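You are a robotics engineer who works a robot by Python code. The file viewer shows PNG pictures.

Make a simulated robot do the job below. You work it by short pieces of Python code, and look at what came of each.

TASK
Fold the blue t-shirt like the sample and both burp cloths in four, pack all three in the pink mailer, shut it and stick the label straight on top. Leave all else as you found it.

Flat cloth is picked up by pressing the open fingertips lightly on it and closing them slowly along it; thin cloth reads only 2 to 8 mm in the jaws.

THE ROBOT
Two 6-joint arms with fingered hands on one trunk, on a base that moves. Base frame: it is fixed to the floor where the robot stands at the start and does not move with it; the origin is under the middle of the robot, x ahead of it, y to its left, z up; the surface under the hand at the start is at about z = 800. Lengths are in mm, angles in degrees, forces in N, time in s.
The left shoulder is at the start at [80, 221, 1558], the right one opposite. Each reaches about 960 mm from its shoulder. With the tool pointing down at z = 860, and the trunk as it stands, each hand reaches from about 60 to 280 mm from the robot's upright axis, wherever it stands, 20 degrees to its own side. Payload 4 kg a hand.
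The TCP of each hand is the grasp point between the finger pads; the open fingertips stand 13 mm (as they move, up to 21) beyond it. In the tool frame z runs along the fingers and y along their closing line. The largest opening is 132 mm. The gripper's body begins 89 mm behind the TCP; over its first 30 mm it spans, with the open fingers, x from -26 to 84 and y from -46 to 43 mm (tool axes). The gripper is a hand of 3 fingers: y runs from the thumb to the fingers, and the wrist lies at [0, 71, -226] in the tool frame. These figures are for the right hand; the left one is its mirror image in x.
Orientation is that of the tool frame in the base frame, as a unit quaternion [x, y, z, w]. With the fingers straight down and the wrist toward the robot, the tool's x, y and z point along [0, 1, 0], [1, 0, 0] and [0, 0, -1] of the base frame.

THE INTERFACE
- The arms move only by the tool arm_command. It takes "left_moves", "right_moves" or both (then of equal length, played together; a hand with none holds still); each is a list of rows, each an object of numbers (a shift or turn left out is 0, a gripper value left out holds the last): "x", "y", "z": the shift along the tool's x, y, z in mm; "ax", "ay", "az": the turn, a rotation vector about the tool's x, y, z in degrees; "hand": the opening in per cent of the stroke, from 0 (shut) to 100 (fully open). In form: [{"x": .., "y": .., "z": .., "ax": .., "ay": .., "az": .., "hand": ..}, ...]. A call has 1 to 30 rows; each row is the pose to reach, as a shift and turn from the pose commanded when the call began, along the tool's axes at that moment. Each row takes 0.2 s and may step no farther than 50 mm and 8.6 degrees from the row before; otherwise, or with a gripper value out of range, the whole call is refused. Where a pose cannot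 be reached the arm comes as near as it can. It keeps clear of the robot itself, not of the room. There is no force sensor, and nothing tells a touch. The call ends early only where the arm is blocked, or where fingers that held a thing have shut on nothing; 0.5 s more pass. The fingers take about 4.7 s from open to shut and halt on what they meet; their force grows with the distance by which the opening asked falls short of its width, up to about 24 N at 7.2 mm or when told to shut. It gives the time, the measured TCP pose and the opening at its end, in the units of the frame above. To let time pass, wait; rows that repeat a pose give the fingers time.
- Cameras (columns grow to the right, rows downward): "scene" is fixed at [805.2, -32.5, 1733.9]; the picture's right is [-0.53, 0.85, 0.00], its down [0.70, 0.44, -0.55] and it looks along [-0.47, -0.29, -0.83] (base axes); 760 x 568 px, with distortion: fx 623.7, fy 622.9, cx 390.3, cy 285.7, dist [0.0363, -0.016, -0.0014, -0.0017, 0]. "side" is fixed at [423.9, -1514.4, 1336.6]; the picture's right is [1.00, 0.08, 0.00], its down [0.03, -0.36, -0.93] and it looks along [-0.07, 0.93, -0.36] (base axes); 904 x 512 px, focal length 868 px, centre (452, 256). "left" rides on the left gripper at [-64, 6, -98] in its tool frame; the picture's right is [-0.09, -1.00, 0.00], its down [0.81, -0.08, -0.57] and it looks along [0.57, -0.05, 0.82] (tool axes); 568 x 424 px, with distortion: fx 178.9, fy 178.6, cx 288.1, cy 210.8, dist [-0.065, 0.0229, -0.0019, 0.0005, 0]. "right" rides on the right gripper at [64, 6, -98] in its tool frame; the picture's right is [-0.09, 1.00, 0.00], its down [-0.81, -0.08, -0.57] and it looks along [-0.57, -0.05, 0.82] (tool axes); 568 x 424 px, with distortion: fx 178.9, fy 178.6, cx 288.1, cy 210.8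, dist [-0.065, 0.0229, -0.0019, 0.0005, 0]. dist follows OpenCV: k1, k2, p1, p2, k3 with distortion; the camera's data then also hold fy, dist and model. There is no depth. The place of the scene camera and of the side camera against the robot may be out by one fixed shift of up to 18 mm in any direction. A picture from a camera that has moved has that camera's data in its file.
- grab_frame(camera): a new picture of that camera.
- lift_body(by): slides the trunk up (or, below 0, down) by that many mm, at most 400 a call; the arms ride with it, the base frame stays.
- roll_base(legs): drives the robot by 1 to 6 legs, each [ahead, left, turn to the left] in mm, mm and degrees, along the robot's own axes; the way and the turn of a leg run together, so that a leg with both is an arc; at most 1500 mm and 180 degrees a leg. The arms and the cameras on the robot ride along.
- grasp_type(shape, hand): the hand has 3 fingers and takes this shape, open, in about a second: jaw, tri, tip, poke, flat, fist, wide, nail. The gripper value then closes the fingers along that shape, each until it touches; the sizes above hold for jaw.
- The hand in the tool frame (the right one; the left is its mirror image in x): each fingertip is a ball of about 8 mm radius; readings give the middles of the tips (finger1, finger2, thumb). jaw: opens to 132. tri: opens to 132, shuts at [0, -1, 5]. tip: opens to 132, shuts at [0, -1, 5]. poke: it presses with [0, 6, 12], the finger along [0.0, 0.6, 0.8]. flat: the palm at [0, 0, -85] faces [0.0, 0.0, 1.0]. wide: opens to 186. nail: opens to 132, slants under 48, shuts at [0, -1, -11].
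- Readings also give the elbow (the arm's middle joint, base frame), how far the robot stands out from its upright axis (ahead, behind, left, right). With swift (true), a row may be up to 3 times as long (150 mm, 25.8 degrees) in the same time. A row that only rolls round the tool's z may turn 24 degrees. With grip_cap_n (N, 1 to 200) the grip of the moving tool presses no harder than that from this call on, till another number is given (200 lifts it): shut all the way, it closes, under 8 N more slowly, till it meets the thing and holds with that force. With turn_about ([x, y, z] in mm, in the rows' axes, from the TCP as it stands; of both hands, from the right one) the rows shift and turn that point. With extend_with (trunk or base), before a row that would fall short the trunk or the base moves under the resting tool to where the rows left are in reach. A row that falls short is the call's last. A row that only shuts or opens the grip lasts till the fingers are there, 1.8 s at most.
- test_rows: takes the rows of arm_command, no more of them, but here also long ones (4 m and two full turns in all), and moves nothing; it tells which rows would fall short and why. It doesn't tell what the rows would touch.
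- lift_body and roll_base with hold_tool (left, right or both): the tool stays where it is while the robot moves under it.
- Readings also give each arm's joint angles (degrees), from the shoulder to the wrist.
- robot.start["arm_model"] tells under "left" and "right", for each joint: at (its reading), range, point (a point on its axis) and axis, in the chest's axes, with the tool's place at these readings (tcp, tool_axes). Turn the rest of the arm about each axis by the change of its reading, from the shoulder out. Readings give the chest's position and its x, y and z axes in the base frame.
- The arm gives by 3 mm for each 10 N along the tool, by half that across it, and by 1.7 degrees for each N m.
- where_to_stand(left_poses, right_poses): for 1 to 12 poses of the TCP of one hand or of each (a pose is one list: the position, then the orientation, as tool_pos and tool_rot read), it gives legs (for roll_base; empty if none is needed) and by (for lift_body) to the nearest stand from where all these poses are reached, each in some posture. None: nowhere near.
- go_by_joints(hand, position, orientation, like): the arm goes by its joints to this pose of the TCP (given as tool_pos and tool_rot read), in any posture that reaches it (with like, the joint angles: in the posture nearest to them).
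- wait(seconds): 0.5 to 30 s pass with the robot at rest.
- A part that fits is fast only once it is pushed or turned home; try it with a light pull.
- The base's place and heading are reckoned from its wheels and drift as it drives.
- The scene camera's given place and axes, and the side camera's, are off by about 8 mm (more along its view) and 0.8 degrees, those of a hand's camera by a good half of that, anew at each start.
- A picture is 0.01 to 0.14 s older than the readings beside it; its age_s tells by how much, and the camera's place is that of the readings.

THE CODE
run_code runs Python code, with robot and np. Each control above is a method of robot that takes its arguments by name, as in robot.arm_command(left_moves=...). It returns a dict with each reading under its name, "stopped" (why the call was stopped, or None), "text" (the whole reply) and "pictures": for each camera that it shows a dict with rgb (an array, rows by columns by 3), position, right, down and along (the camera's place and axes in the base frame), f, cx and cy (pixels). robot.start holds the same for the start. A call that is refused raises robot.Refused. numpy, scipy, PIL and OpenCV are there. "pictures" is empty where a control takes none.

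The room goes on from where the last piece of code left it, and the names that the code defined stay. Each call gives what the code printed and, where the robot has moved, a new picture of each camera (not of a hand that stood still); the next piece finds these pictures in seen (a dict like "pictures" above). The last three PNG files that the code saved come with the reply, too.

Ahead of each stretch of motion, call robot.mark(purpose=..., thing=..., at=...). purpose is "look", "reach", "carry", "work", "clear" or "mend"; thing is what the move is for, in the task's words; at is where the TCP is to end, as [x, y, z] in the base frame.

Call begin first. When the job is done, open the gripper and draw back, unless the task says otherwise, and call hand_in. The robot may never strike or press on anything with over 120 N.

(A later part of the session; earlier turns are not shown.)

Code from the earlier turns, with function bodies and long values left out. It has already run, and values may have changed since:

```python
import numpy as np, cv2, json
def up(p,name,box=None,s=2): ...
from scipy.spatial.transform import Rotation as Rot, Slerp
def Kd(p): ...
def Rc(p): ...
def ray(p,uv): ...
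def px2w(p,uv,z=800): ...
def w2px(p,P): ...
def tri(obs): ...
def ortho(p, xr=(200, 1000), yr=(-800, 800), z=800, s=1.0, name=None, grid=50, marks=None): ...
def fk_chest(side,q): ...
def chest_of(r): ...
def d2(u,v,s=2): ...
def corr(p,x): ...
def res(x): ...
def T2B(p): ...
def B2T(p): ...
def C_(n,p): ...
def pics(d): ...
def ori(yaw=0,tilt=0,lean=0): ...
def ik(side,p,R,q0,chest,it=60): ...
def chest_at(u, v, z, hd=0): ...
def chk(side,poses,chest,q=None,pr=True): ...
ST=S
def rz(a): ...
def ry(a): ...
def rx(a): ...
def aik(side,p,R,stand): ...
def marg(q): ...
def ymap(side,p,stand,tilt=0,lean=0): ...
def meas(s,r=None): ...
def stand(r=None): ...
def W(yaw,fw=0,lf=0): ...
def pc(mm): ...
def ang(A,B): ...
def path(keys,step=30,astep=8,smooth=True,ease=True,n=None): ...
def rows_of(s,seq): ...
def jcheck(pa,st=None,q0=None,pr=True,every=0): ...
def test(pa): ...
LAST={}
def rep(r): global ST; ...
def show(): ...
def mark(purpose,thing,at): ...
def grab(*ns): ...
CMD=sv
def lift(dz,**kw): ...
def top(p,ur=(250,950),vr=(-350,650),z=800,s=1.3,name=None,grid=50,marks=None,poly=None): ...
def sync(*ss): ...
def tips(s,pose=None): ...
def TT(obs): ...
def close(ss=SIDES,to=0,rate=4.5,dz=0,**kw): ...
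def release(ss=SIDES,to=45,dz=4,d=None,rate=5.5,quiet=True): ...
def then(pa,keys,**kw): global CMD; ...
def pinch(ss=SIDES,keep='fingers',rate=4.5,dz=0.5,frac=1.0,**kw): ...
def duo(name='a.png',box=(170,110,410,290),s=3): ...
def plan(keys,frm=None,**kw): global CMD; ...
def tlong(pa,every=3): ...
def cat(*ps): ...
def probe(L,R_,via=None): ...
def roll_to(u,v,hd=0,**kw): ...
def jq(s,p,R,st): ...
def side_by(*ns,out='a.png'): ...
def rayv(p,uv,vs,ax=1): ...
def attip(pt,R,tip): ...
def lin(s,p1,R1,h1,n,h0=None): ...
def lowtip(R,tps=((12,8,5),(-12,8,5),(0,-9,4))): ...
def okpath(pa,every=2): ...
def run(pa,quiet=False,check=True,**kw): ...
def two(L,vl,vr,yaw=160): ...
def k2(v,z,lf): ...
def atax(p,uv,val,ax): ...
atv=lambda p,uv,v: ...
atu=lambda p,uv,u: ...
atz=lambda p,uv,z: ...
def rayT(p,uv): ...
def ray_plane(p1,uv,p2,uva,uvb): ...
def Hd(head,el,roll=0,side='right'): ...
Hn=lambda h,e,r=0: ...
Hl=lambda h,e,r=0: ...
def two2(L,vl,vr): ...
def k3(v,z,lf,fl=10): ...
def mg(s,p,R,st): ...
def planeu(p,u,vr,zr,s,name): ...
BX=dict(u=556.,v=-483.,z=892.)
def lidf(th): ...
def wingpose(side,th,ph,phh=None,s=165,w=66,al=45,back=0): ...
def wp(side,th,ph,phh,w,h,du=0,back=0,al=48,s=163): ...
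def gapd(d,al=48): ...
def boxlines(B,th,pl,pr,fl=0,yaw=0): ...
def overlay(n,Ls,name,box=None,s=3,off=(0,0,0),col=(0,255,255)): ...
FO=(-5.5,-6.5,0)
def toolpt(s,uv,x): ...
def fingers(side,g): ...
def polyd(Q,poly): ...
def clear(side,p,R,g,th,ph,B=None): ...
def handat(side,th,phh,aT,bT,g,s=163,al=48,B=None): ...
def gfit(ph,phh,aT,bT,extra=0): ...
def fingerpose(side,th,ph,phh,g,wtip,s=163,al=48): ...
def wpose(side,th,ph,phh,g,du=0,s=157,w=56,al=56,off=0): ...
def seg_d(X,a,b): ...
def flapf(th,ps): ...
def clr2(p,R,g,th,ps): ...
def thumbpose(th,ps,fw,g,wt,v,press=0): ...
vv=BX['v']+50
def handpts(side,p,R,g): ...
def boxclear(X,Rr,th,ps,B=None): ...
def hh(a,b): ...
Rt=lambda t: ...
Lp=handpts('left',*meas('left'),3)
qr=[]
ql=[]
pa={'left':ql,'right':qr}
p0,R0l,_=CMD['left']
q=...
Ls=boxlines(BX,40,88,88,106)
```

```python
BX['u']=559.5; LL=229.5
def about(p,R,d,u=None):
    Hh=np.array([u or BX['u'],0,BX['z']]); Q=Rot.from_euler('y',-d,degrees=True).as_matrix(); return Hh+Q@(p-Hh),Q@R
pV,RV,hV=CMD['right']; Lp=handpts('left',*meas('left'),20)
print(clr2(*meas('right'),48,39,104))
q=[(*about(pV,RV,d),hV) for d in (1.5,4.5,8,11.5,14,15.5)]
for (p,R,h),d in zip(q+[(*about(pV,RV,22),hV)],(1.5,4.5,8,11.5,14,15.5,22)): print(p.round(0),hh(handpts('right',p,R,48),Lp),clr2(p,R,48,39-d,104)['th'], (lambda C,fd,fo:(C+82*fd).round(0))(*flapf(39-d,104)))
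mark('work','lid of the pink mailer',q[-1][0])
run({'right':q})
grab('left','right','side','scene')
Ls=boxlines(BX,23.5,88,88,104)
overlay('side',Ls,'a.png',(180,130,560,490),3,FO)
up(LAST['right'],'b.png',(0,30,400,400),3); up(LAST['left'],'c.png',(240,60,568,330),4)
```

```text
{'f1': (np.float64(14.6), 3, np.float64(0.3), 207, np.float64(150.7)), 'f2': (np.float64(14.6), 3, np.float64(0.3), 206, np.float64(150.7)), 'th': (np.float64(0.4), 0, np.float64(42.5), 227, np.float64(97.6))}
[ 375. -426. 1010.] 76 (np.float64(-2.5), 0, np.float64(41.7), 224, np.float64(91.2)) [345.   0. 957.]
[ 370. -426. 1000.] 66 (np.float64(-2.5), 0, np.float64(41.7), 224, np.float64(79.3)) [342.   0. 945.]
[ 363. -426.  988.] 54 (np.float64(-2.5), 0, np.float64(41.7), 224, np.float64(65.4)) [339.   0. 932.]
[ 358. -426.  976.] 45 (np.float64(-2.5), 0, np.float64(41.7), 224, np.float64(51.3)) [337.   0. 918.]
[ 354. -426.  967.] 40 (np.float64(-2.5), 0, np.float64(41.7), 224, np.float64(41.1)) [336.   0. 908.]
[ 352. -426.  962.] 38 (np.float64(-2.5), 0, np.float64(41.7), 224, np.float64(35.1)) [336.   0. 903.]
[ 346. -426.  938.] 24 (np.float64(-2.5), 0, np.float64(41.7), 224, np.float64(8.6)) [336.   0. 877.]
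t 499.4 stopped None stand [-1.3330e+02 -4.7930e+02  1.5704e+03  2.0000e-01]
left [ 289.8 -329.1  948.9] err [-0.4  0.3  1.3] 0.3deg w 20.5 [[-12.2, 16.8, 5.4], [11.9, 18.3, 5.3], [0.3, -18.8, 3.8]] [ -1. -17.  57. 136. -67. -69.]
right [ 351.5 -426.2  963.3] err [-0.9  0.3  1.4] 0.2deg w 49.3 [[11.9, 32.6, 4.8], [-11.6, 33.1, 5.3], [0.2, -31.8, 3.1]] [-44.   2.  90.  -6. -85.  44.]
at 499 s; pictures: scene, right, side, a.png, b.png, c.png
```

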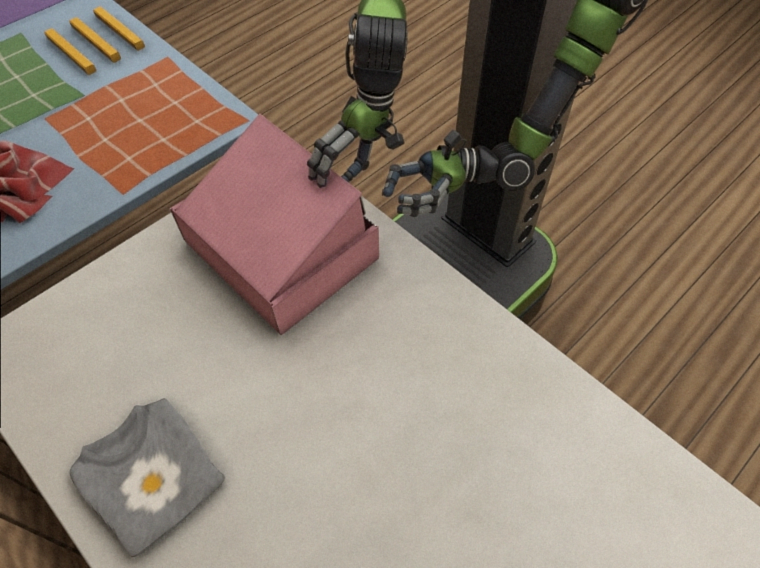

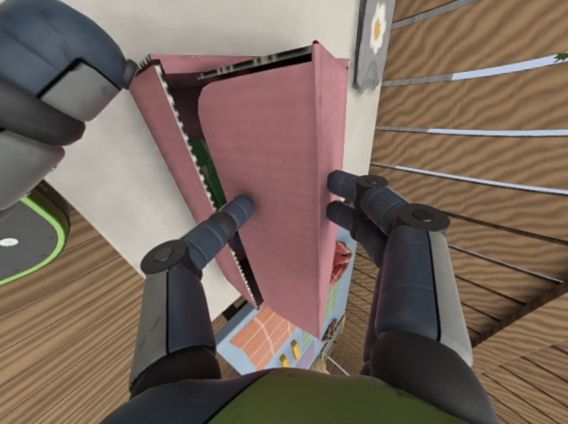

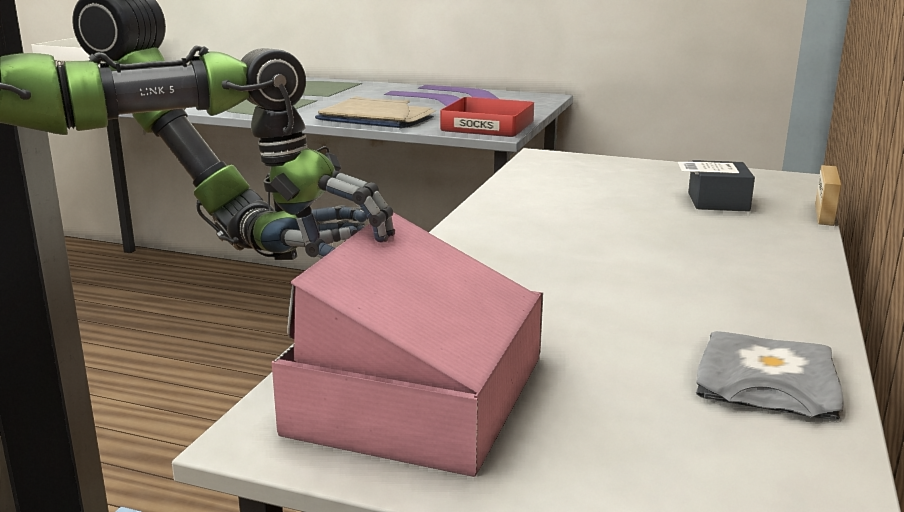

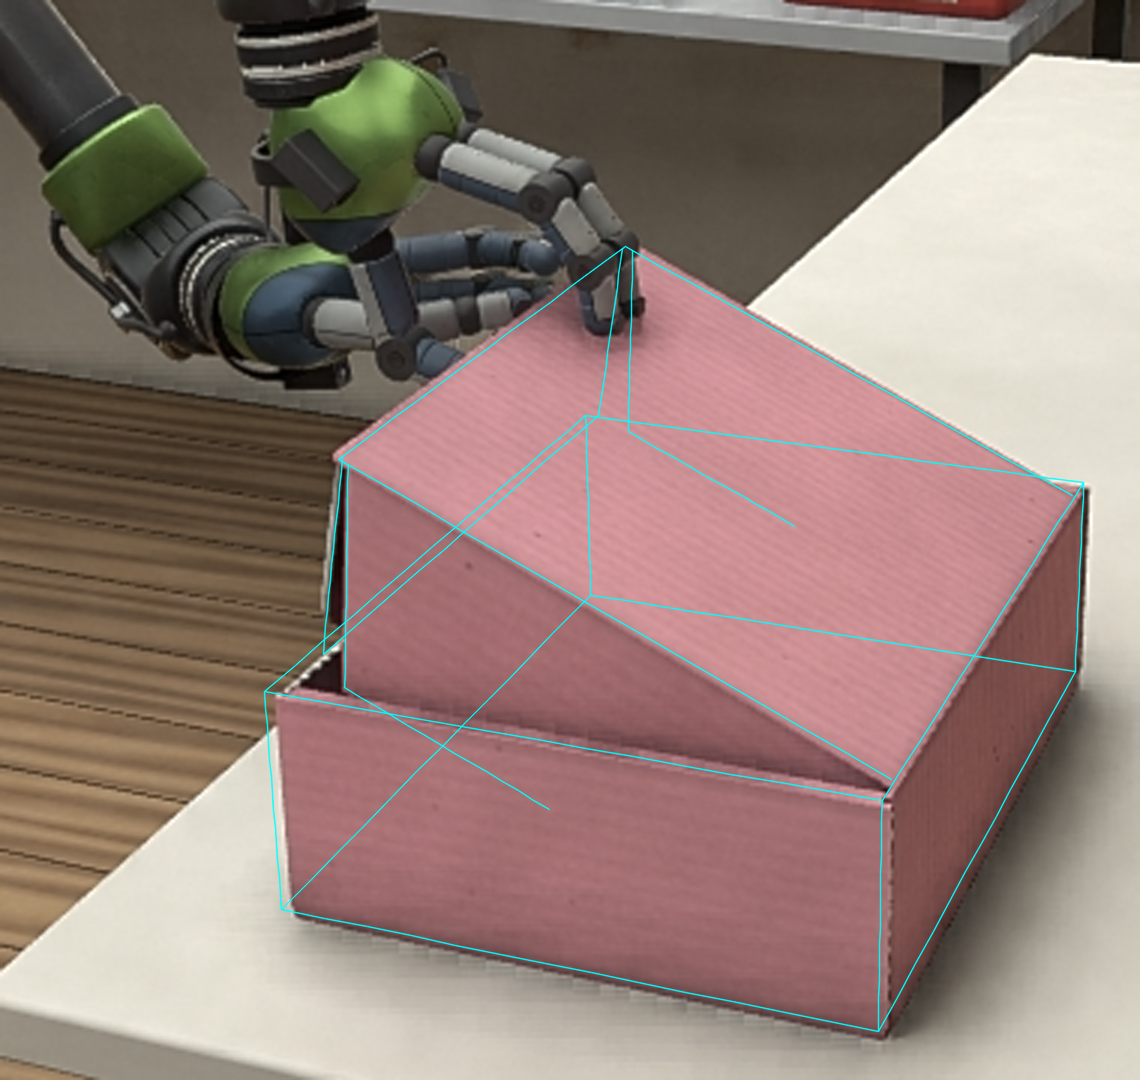

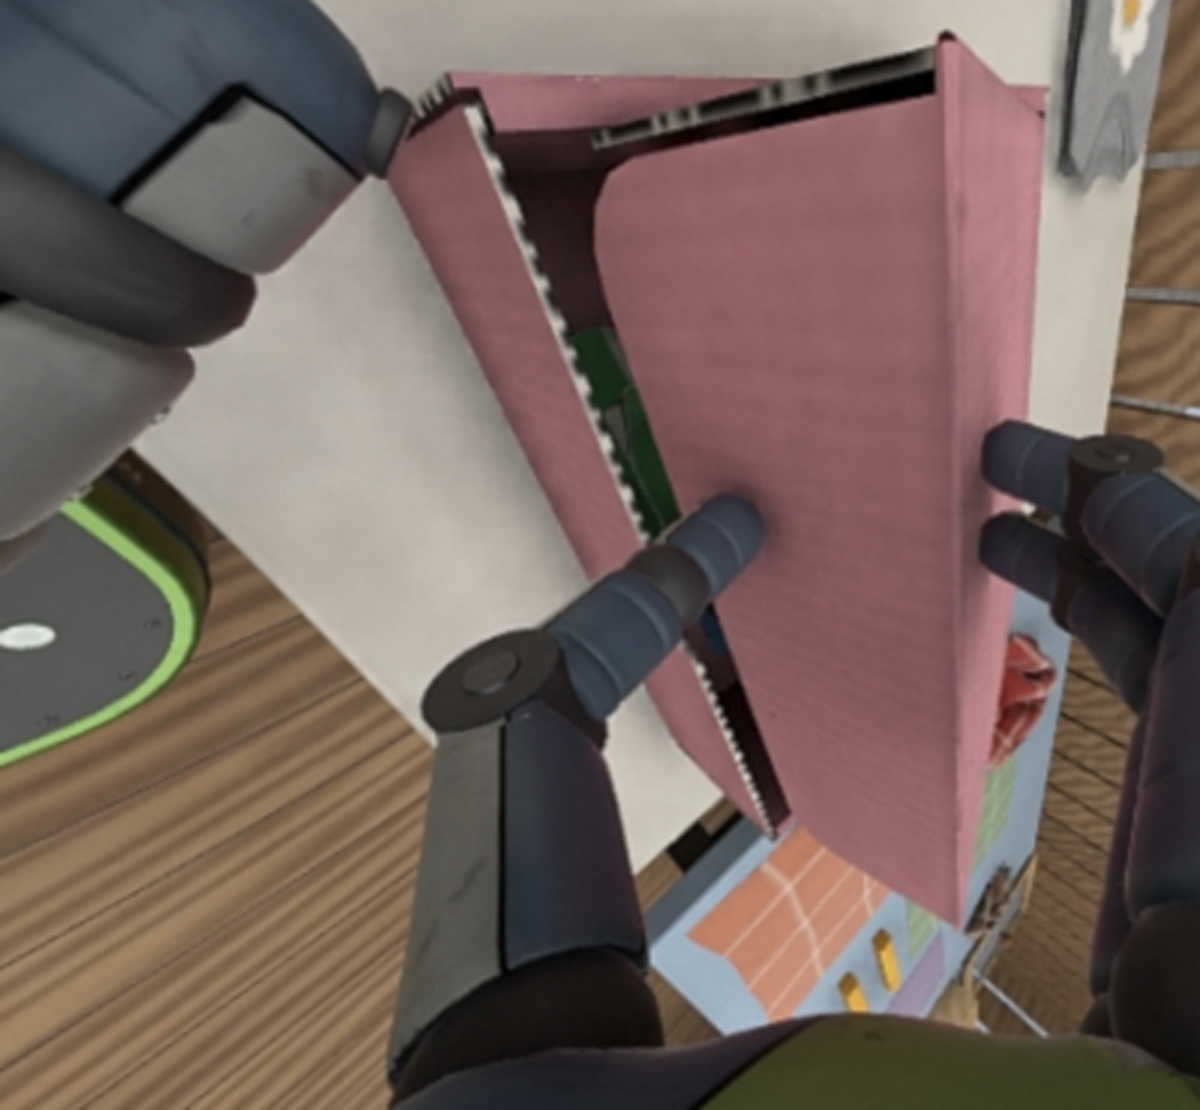

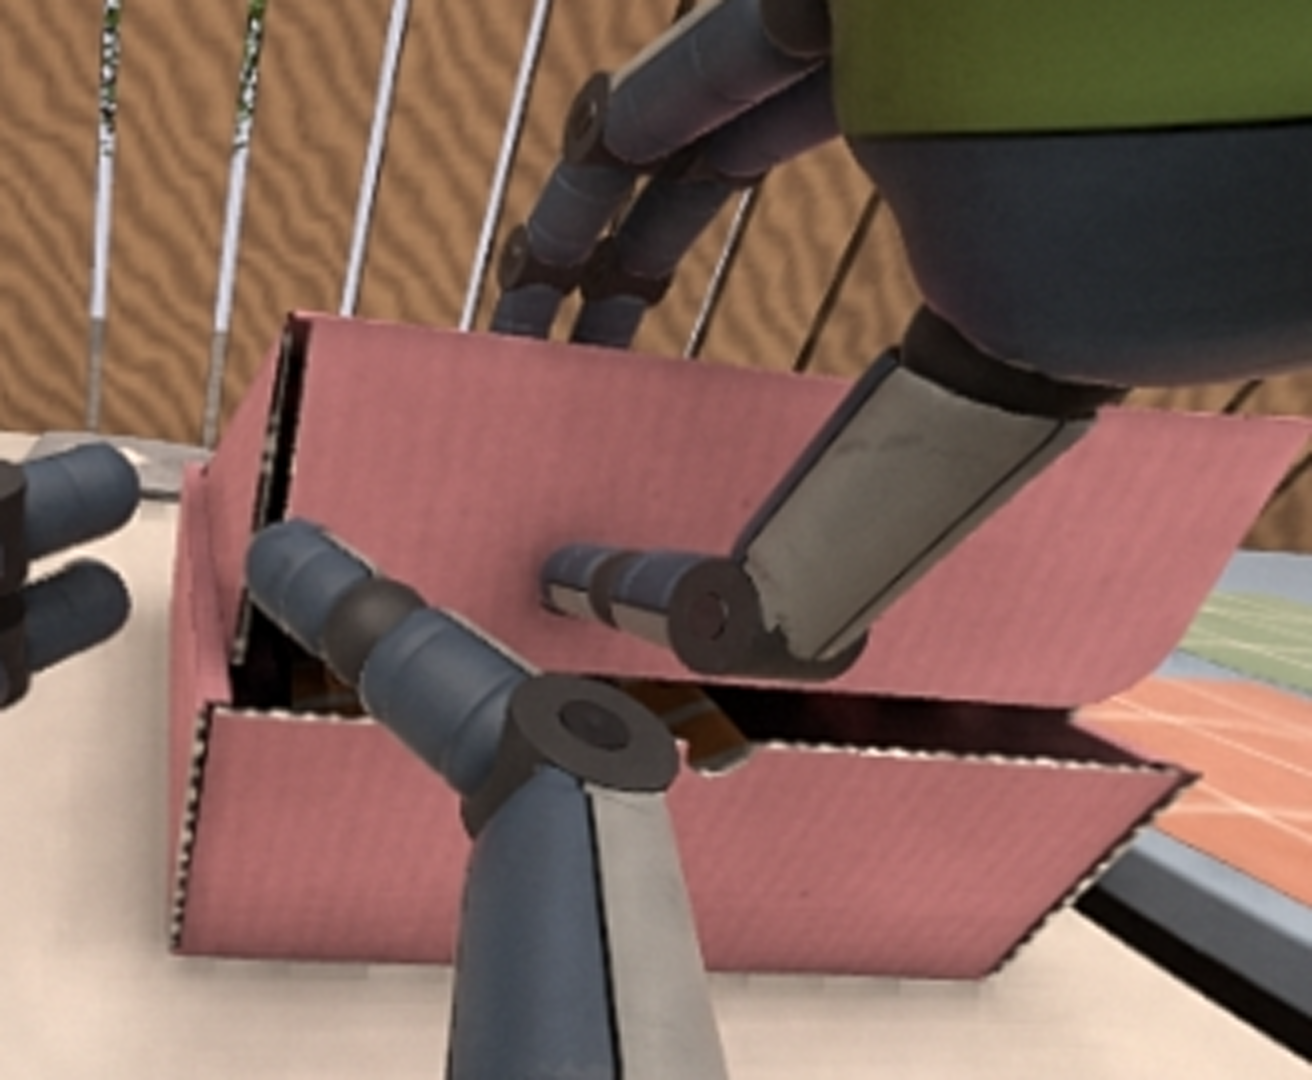

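```python
def x2(obs):
    A_=[];b_=[];rs=[]
    for n,uv in obs:
        o,d=rayT(LAST[n],uv); nn=np.array([-d[2],d[0]]); nn/=np.linalg.norm(nn); A_.append(nn); b_.append(nn@o[[0,2]]); rs.append((o,d))
    X=np.linalg.lstsq(np.array(A_),np.array(b_),rcond=None)[0]
    return X.round(1),[round((o+d*(X[0]-o[0])/d[0])[1]) for o,d in rs]
print('flap',x2([('right',(660/3,30+450/3)),('left',(240+950/4,60+695/4))]),x2([('right',(750/3,30+700/3)),('left',(240+950/4,60+695/4))]))
print('wall',x2([('right',(603/3,30+440/3)),('left',(240+950/4,60+757/4))]),x2([('right',(720/3,30+725/3)),('left',(240+950/4,60+757/4))]))
print([t.round(1) for t in tips('right')])
```

```text
flap (array([330.8, 917.1]), [-409, -538]) (array([331.9, 916.5]), [-500, -540])
wall (array([324.7, 901.4]), [-407, -542]) (array([324.6, 901.4]), [-519, -542])
[array([ 376.8, -414.3,  984.4]), array([ 377.5, -437.8,  984.5]), array([ 332.7, -426. ,  937.5])]
at 499 s; pictures: none, as the robot has not moved
```

```python
BX['u']=562; LL=230.5
pV,RV,hV=CMD['right']
q=[(about(pV,RV,d)[0]+[e,0,0],about(pV,RV,d*.3)[1],hV) for d,e in ((1.5,.7),(3.5,1),(5.5,1),(7,1))]
for p,R,h in q: print(p.round(0),[(p+R@np.array(t)).round(0) for t in ST['right_fingertips']],hh(handpts('right',p,R,48),Lp))
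mark('work','lid of the pink mailer',q[-1][0])
run({'right':q})
grab('left','right','side','scene')
up(LAST['side'],'a.png',(180,130,560,490),3)
up(LAST['right'],'b.png',(0,30,400,400),3); up(LAST['left'],'c.png',(240,60,568,330),4)
```

```text
[ 351. -426.  956.] [array([ 376., -415.,  978.]), array([ 377., -438.,  978.]), array([ 333., -426.,  930.])] 36
[ 349. -426.  949.] [array([ 374., -415.,  971.]), array([ 375., -438.,  971.]), array([ 331., -426.,  923.])] 33
[ 348. -426.  942.] [array([ 372., -415.,  963.]), array([ 373., -438.,  964.]), array([ 330., -426.,  915.])] 31
[ 346. -426.  936.] [array([ 371., -415.,  958.]), array([ 372., -438.,  958.]), array([ 329., -426.,  909.])] 29
t 500.6 stopped None stand [-1.3330e+02 -4.7930e+02  1.5704e+03  2.0000e-01]
left [ 289.7 -329.   948.9] err [-0.5  0.3  1.3] 0.5deg w 20.5 [[-12.2, 16.8, 5.4], [11.9, 18.3, 5.3], [0.3, -18.8, 3.8]] [ -1. -17.  57. 136. -67. -69.]
right [ 344.8 -426.6  937. ] err [-1.6 -0.1  1.2] 0.3deg w 49.0 [[12.4, 31.9, 5.0], [-11.5, 32.0, 4.9], [0.2, -31.8, 3.1]] [-45.   1.  85.  -8. -79.  47.]
at 501 s; pictures: scene, right, side, a.png, b.png, c.png
```

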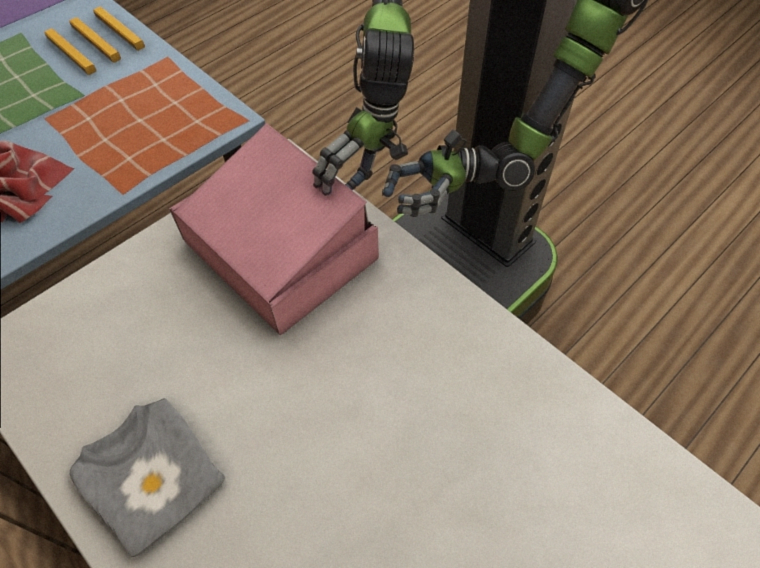

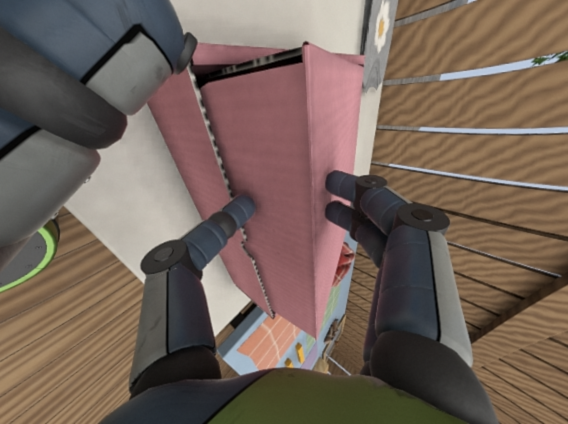

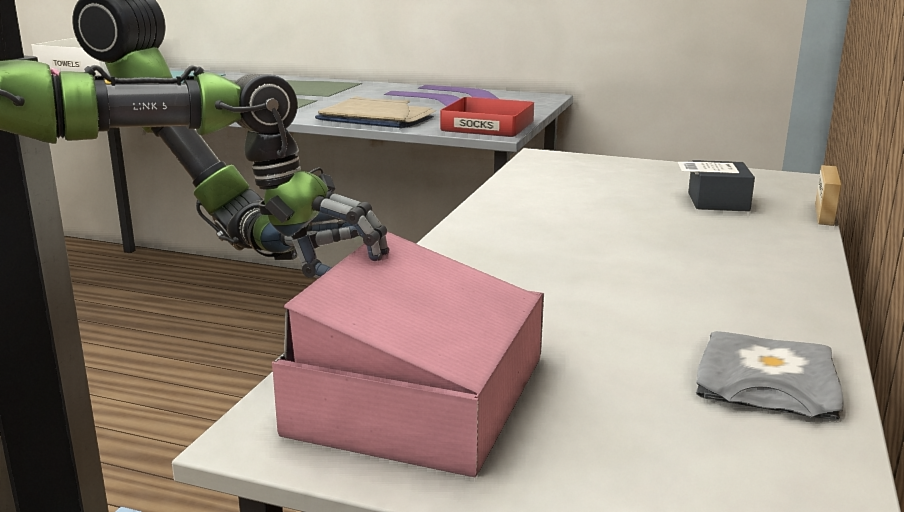

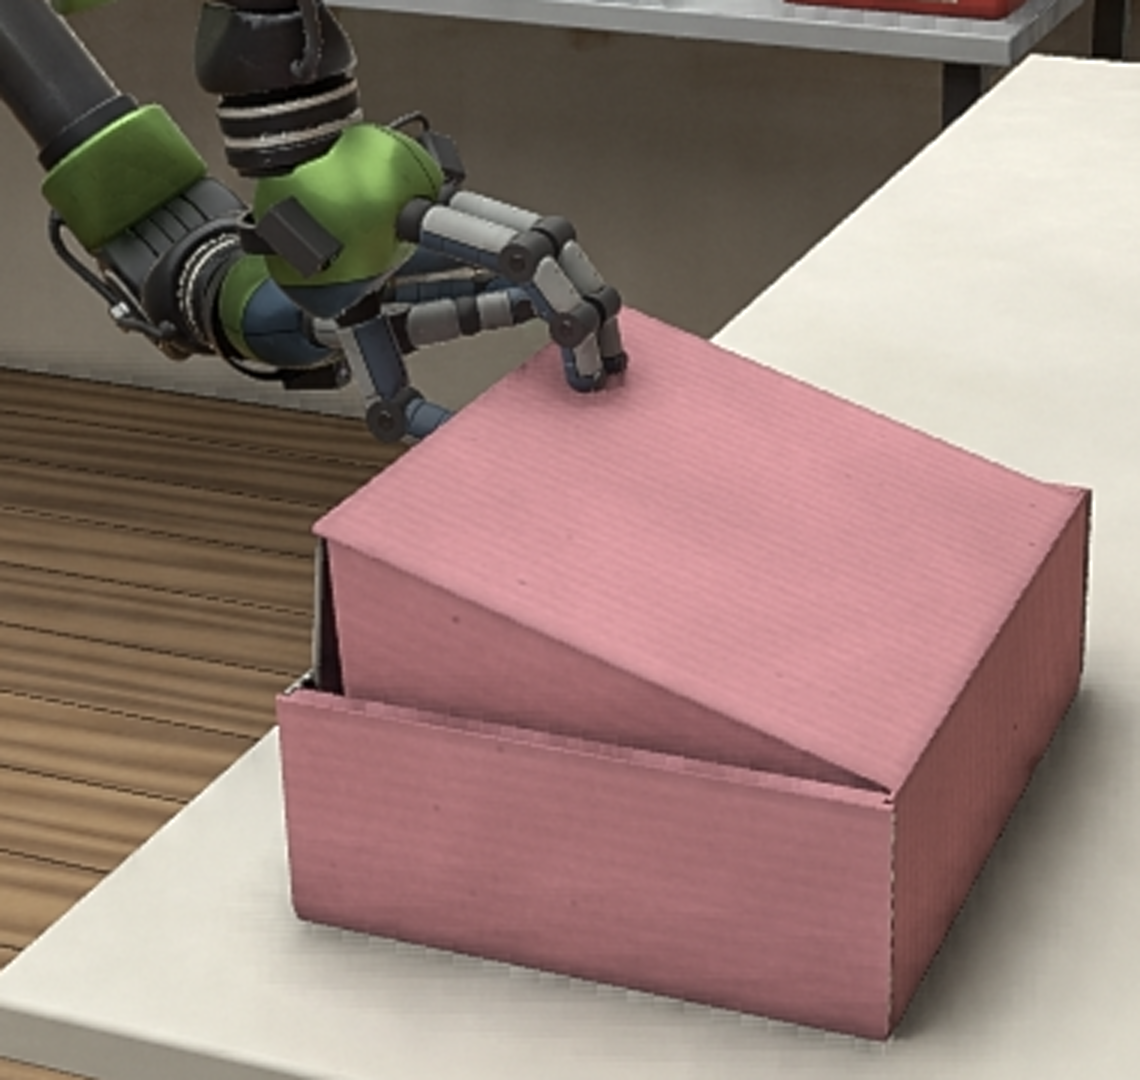

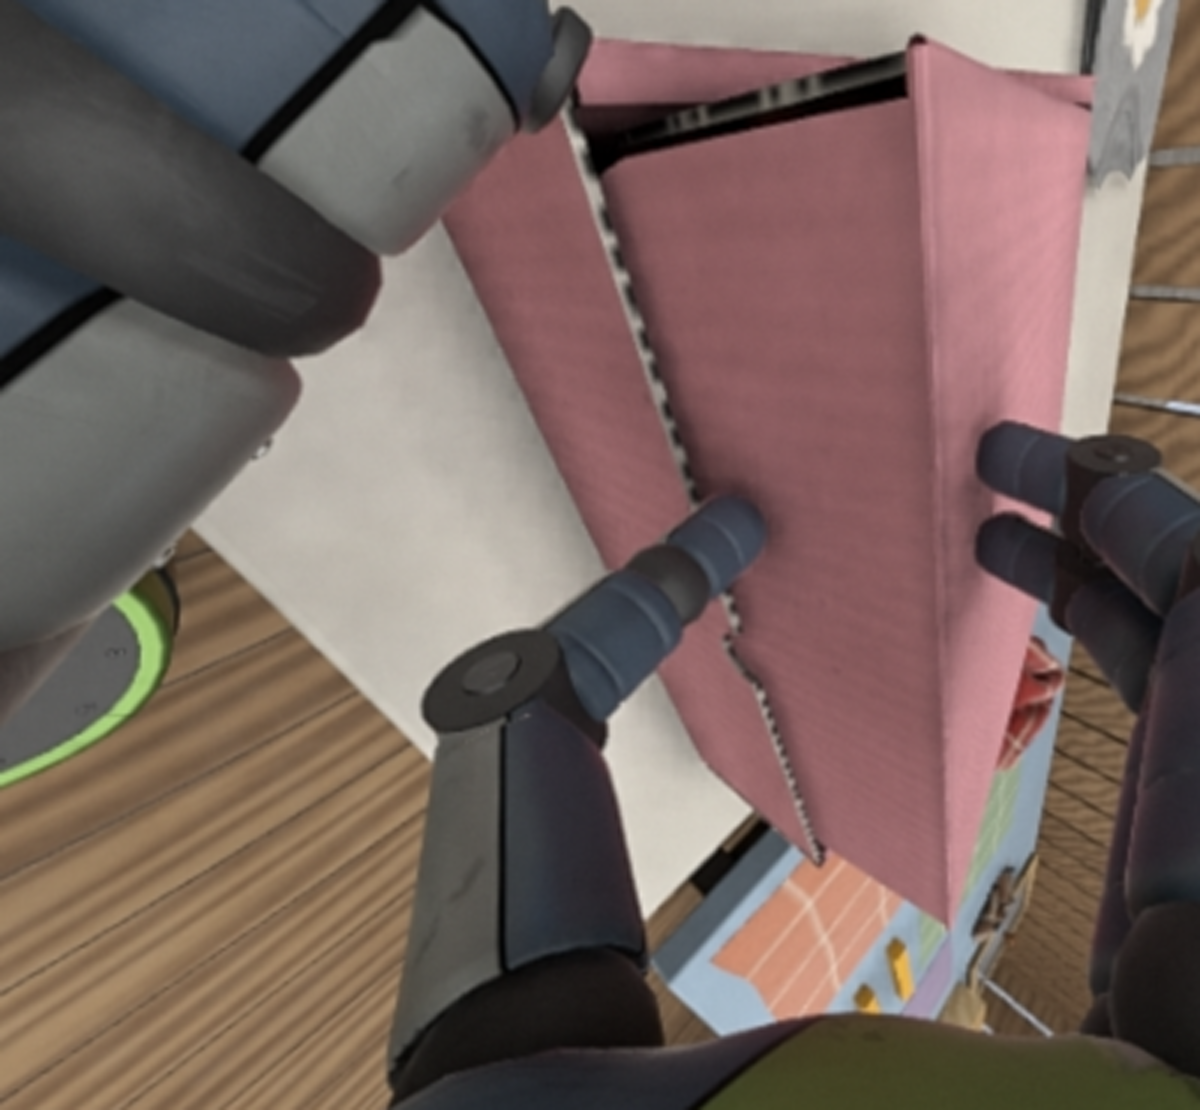

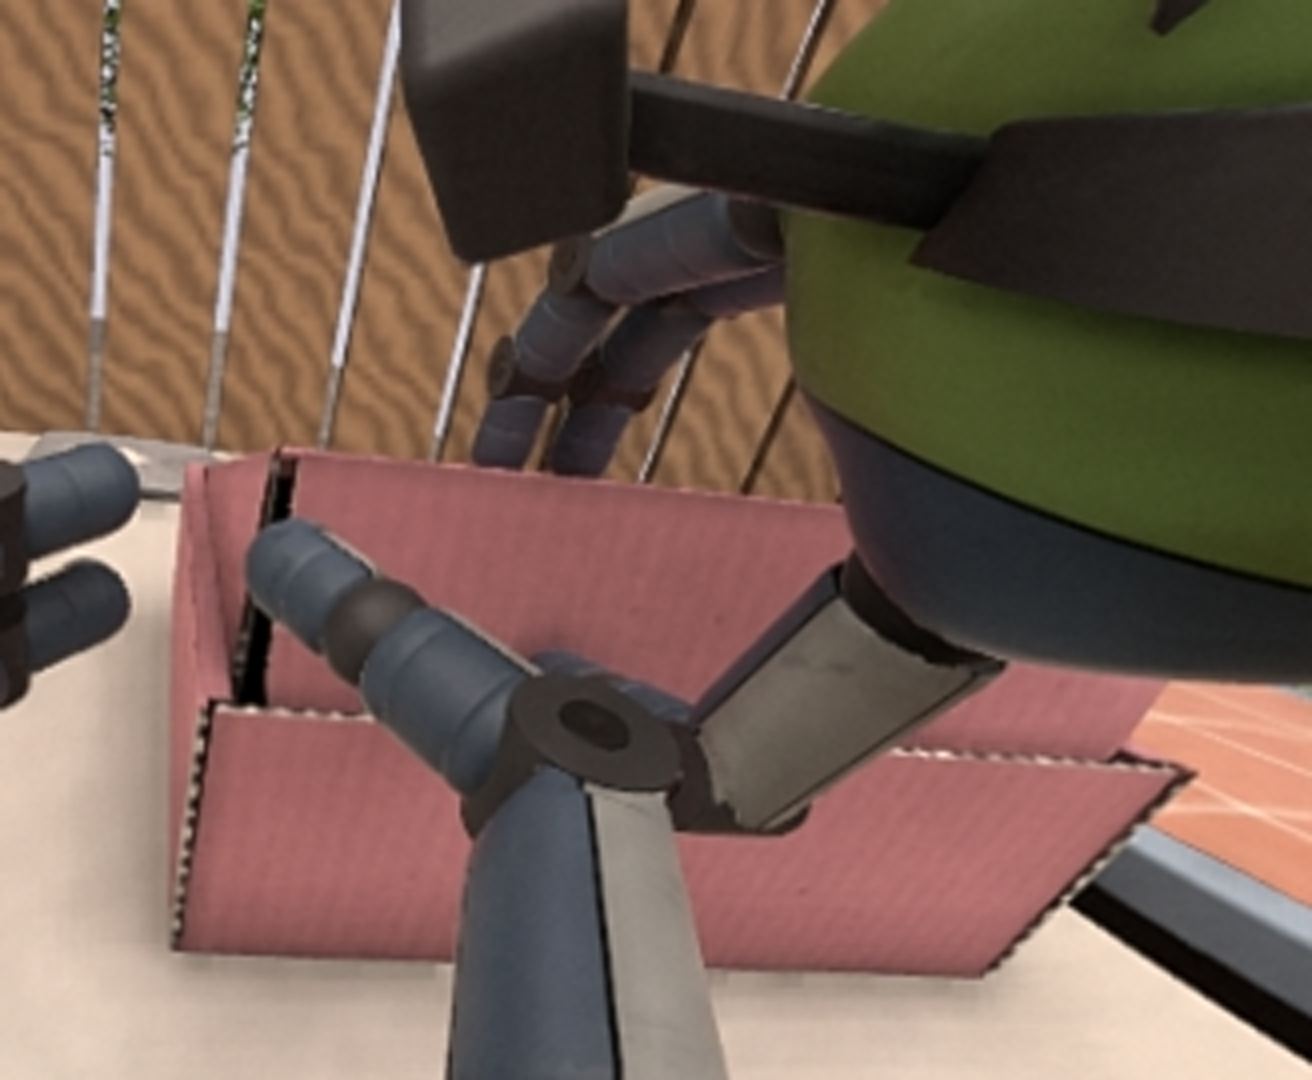

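```python
pV,RV,hV=CMD['right']; Ft=np.array([0,32,5.]); F0=pV+RV@Ft; print(F0.round(1),np.degrees(np.arctan2(RV[0,2],-RV[2,2])))
qr=[]
for z,fw in ((956,44),(951,37),(942,31),(930,29),(918,28),(908,28),(902,28),(898.5,28)):
    u=562-np.sqrt(201.5**2-(z-892)**2); R=W(0,fw,0); qr.append((np.array([u,F0[1],z])-R@Ft,R,hV))
pl,Rl_,hl=CMD['left']; Rtr=W(12,68,0); 
full=plan({'left':[(pl+[5,55,12],Slerp([0,1],Rot.from_matrix([Rl_,Rtr]))([.15]).as_matrix()[0],pc(26)),([400,-205,1010],Rtr,pc(36))]},step=30)['left']
print(len(full))
pa={'left':full,'right':qr+[qr[-1]]*0}
n=len(full); ii=np.linspace(0,len(qr),n+1)[1:]
Q=[CMD['right']]+qr; Pq=np.array([x[0] for x in Q]); Sq=Slerp(np.arange(len(Q)),Rot.from_matrix([x[1] for x in Q]))
pa['right']=[(np.array([np.interp(t,np.arange(len(Q)),Pq[:,j]) for j in range(3)]),Sq([min(t,len(qr))]).as_matrix()[0],hV) for t in ii]
for a,b in zip(pa['left'],pa['right']):
    A_=handpts('left',a[0],a[1],a[2]*1.32); print(a[0].round(0),b[0].round(0),hh(A_,handpts('right',b[0],b[1],48)),boxclear(*A_,10,98),(b[0]+b[1]@[0,-32,4]).round(0))
jcheck(pa); print(okpath(pa))
```

```text
[ 370.6 -426.5  957.4] 50.6
12
[ 291. -313.  951.] [ 345. -426.  937.] 37 [37, 38, 45, 58] [ 326. -426.  911.]
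[ 294. -283.  957.] [ 343. -426.  937.] 49 [51, 53, 58, 65] [ 322. -426.  913.]
[ 298. -267.  963.] [ 341. -426.  936.] 59 [60, 62, 67, 70] [ 318. -426.  913.]
[ 303. -254.  969.] [ 338. -426.  932.] 67 [68, 70, 74, 76] [ 313. -426.  911.]
[ 311. -243.  975.] [ 336. -426.  926.] 73 [76, 78, 81, 82] [ 310. -426.  907.]
[ 320. -233.  980.] [ 334. -426.  919.] 77 [84, 87, 88, 90] [ 308. -426.  900.]
[ 331. -224.  986.] [ 332. -426.  911.] 82 [93, 96, 96, 97] [ 306. -426.  893.]
[ 343. -217.  992.] [ 331. -426.  904.] 84 [101, 104, 104, 105] [ 305. -426.  886.]
[ 357. -211.  997.] [ 331. -426.  897.] 84 [109, 111, 111, 112] [ 304. -426.  879.]
[ 373. -207. 1002.] [ 330. -426.  893.] 84 [116, 118, 118, 120] [ 304. -426.  875.]
[ 391. -205. 1007.] [ 330. -426.  890.] 84 [123, 126, 124, 128] [ 304. -426.  872.]
[ 400. -205. 1010.] [ 330. -426.  888.] 86 [126, 129, 127, 132] [ 304. -426.  869.]
left 12 rows; reach margin 62 joint margin 40 (row 0) max jump 18 end [ 14. -16. 105.  16. -64. -11.]
right 12 rows; reach margin 96 joint margin 20 (row 4) max jump 4 end [-39.  10.  72.   8. -91.  38.]
True
at 501 s; pictures: scene, side
```

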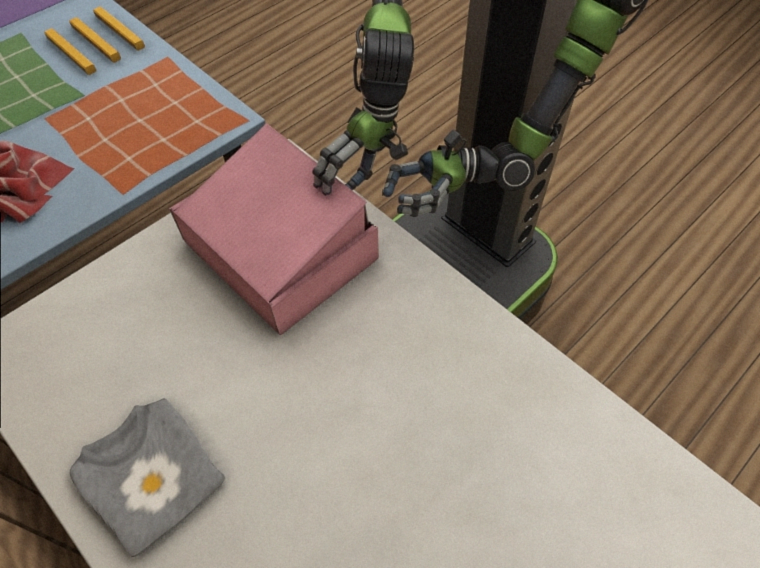

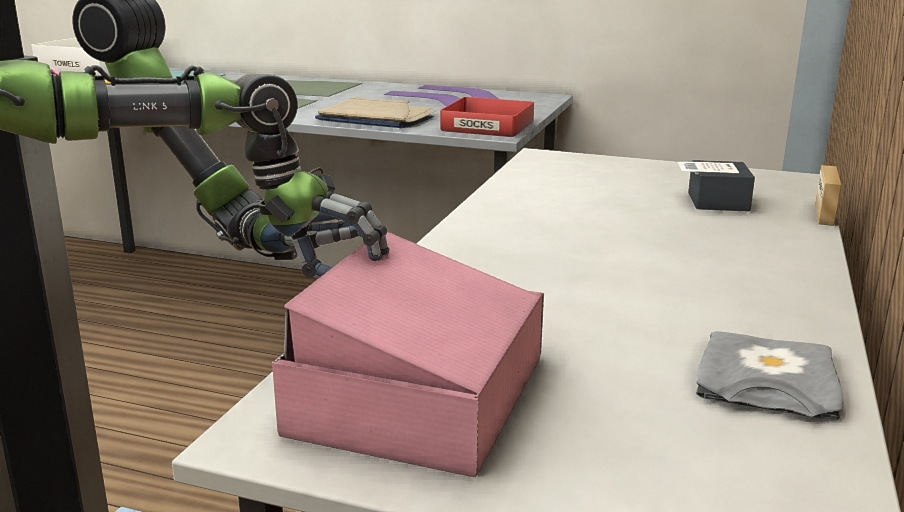

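```python
Rtr=rz(12)@W(0,68,0)
pa['left']=plan({'left':[(pl+[5,55,12],Slerp([0,1],Rot.from_matrix([Rl_,Rtr]))([.15]).as_matrix()[0],pc(26)),([400,-205,1010],Rtr,pc(36))]},step=30,n=12)['left']
print(len(pa['left']))
while len(pa['right'])<len(pa['left']): pa['right'].append(pa['right'][-1])
print(min(hh(handpts('left',a[0],a[1],a[2]*1.32),handpts('right',b[0],b[1],48)) for a,b in zip(pa['left'],pa['right'])))
mark('work','lid of the pink mailer',pa['right'][-1][0])
run(pa)
grab('left','right','side','scene')
up(LAST['side'],'a.png',(180,130,560,490),3)
up(LAST['right'],'b.png',(0,0,450,424),3); up(LAST['scene'],'c.png',(140,90,440,350),4)
print([t.round(1) for t in tips('right')])
```

```text
13
37
NOT RUN [0, 2, 4, 6, 8, 10, 12] left hand would fall short: row 4, 5, 6, 7 (row 4: the arm would meet the robot's body; short by 13.0 mm and 8.0 degrees; another posture of the arm reaches the last pose; with extend_with the robot looks for a place from which the rows are in reach)
left 
Traceback (most recent call last):
  File "code185", line 7, in <module>
    run(pa)
    ~~~^^^^
  File "code67", line 11, in run
    if check and not okpath(pa): raise RuntimeError('path not in reach')
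                                 ^^^^^^^^^^^^^^^^^^^^^^^^^^^^^^^^^^^^^^^
RuntimeError: path not in reach
at 501 s; pictures: scene, side
```

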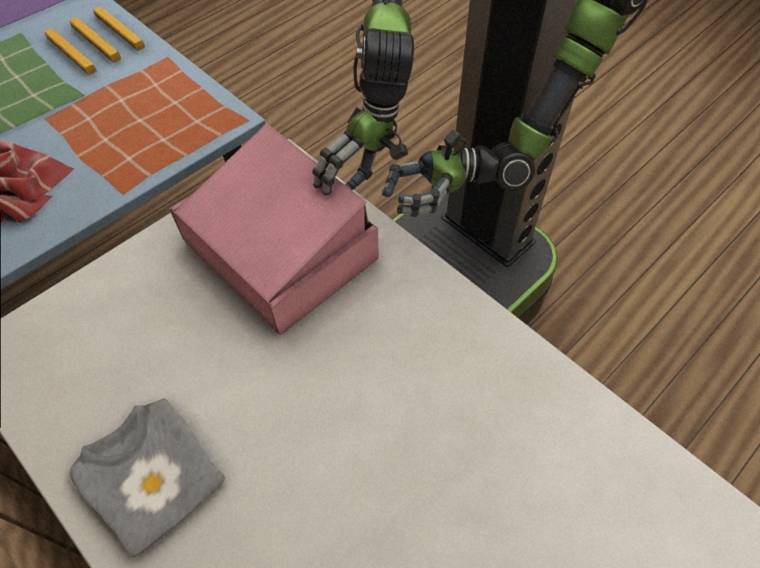

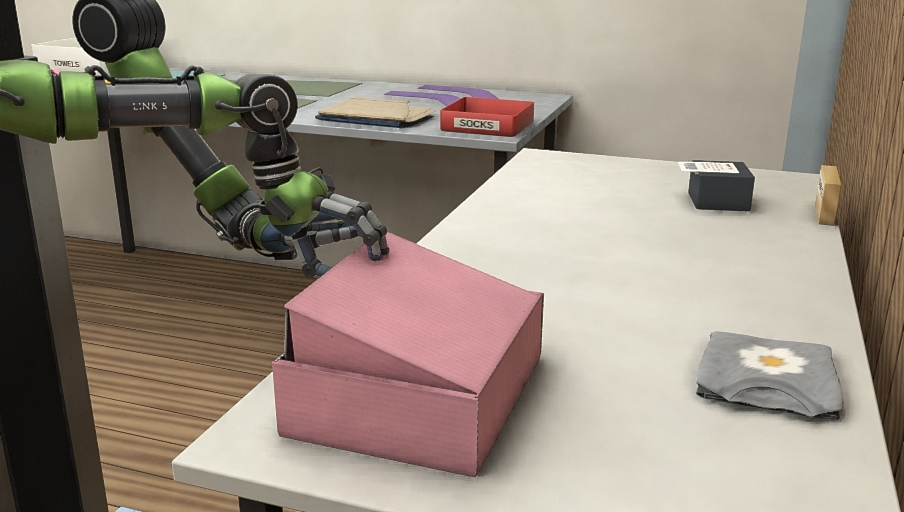

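```python
pa['left']=plan({'left':[(pl+[22,55,14],Slerp([0,1],Rot.from_matrix([Rl_,Rtr]))([.15]).as_matrix()[0],pc(26)),([500,-185,1010],Rtr,pc(36))]},step=30,n=12)['left']
print(len(pa['left']),len(pa['right']))
while len(pa['right'])<len(pa['left']): pa['right'].append(pa['right'][-1])
m1=min(hh(handpts('left',a[0],a[1],a[2]*1.32),handpts('right',b[0],b[1],48)) for a,b in zip(pa['left'],pa['right'])); m2=min(min(boxclear(*handpts('left',a[0],a[1],a[2]*1.32),15,100)) for a in pa['left']); print(m1,m2)
assert m1>15 and m2>15
mark('work','lid of the pink mailer',pa['right'][-1][0])
run(pa)
grab('left','right','side','scene')
up(LAST['side'],'a.png',(180,130,560,490),3)
up(LAST['right'],'b.png',(0,0,450,424),3); up(LAST['scene'],'c.png',(140,90,440,350),4)
print([t.round(1) for t in tips('right')])
```

```text
13 13
36 33
t 504.4 stopped None stand [-1.3330e+02 -4.7930e+02  1.5704e+03  2.0000e-01]
left [ 500.6 -185.6 1010.2] err [ 0.6 -0.6  0.2] 0.7deg w 34.7 [[-12.5, 25.5, 5.0], [11.5, 25.8, 5.0], [0.0, -27.2, 3.9]] [  5.  -1.  92.  -3. -63.   7.]
right [ 329.2 -426.5  888.8] err [-0.8 -0.   0.9] 0.2deg w 47.1 [[12.4, 31.9, 5.0], [-11.4, 31.0, 4.8], [0.4, -31.7, 3.8]] [-39.   9.  73.   7. -91.  38.]
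[array([ 359.7, -414. ,  899.4]), array([ 358.9, -437.8,  899.2]), array([ 303.1, -426.3,  870.5])]
at 504 s; pictures: scene, right, left, side, a.png, b.png, c.png
```

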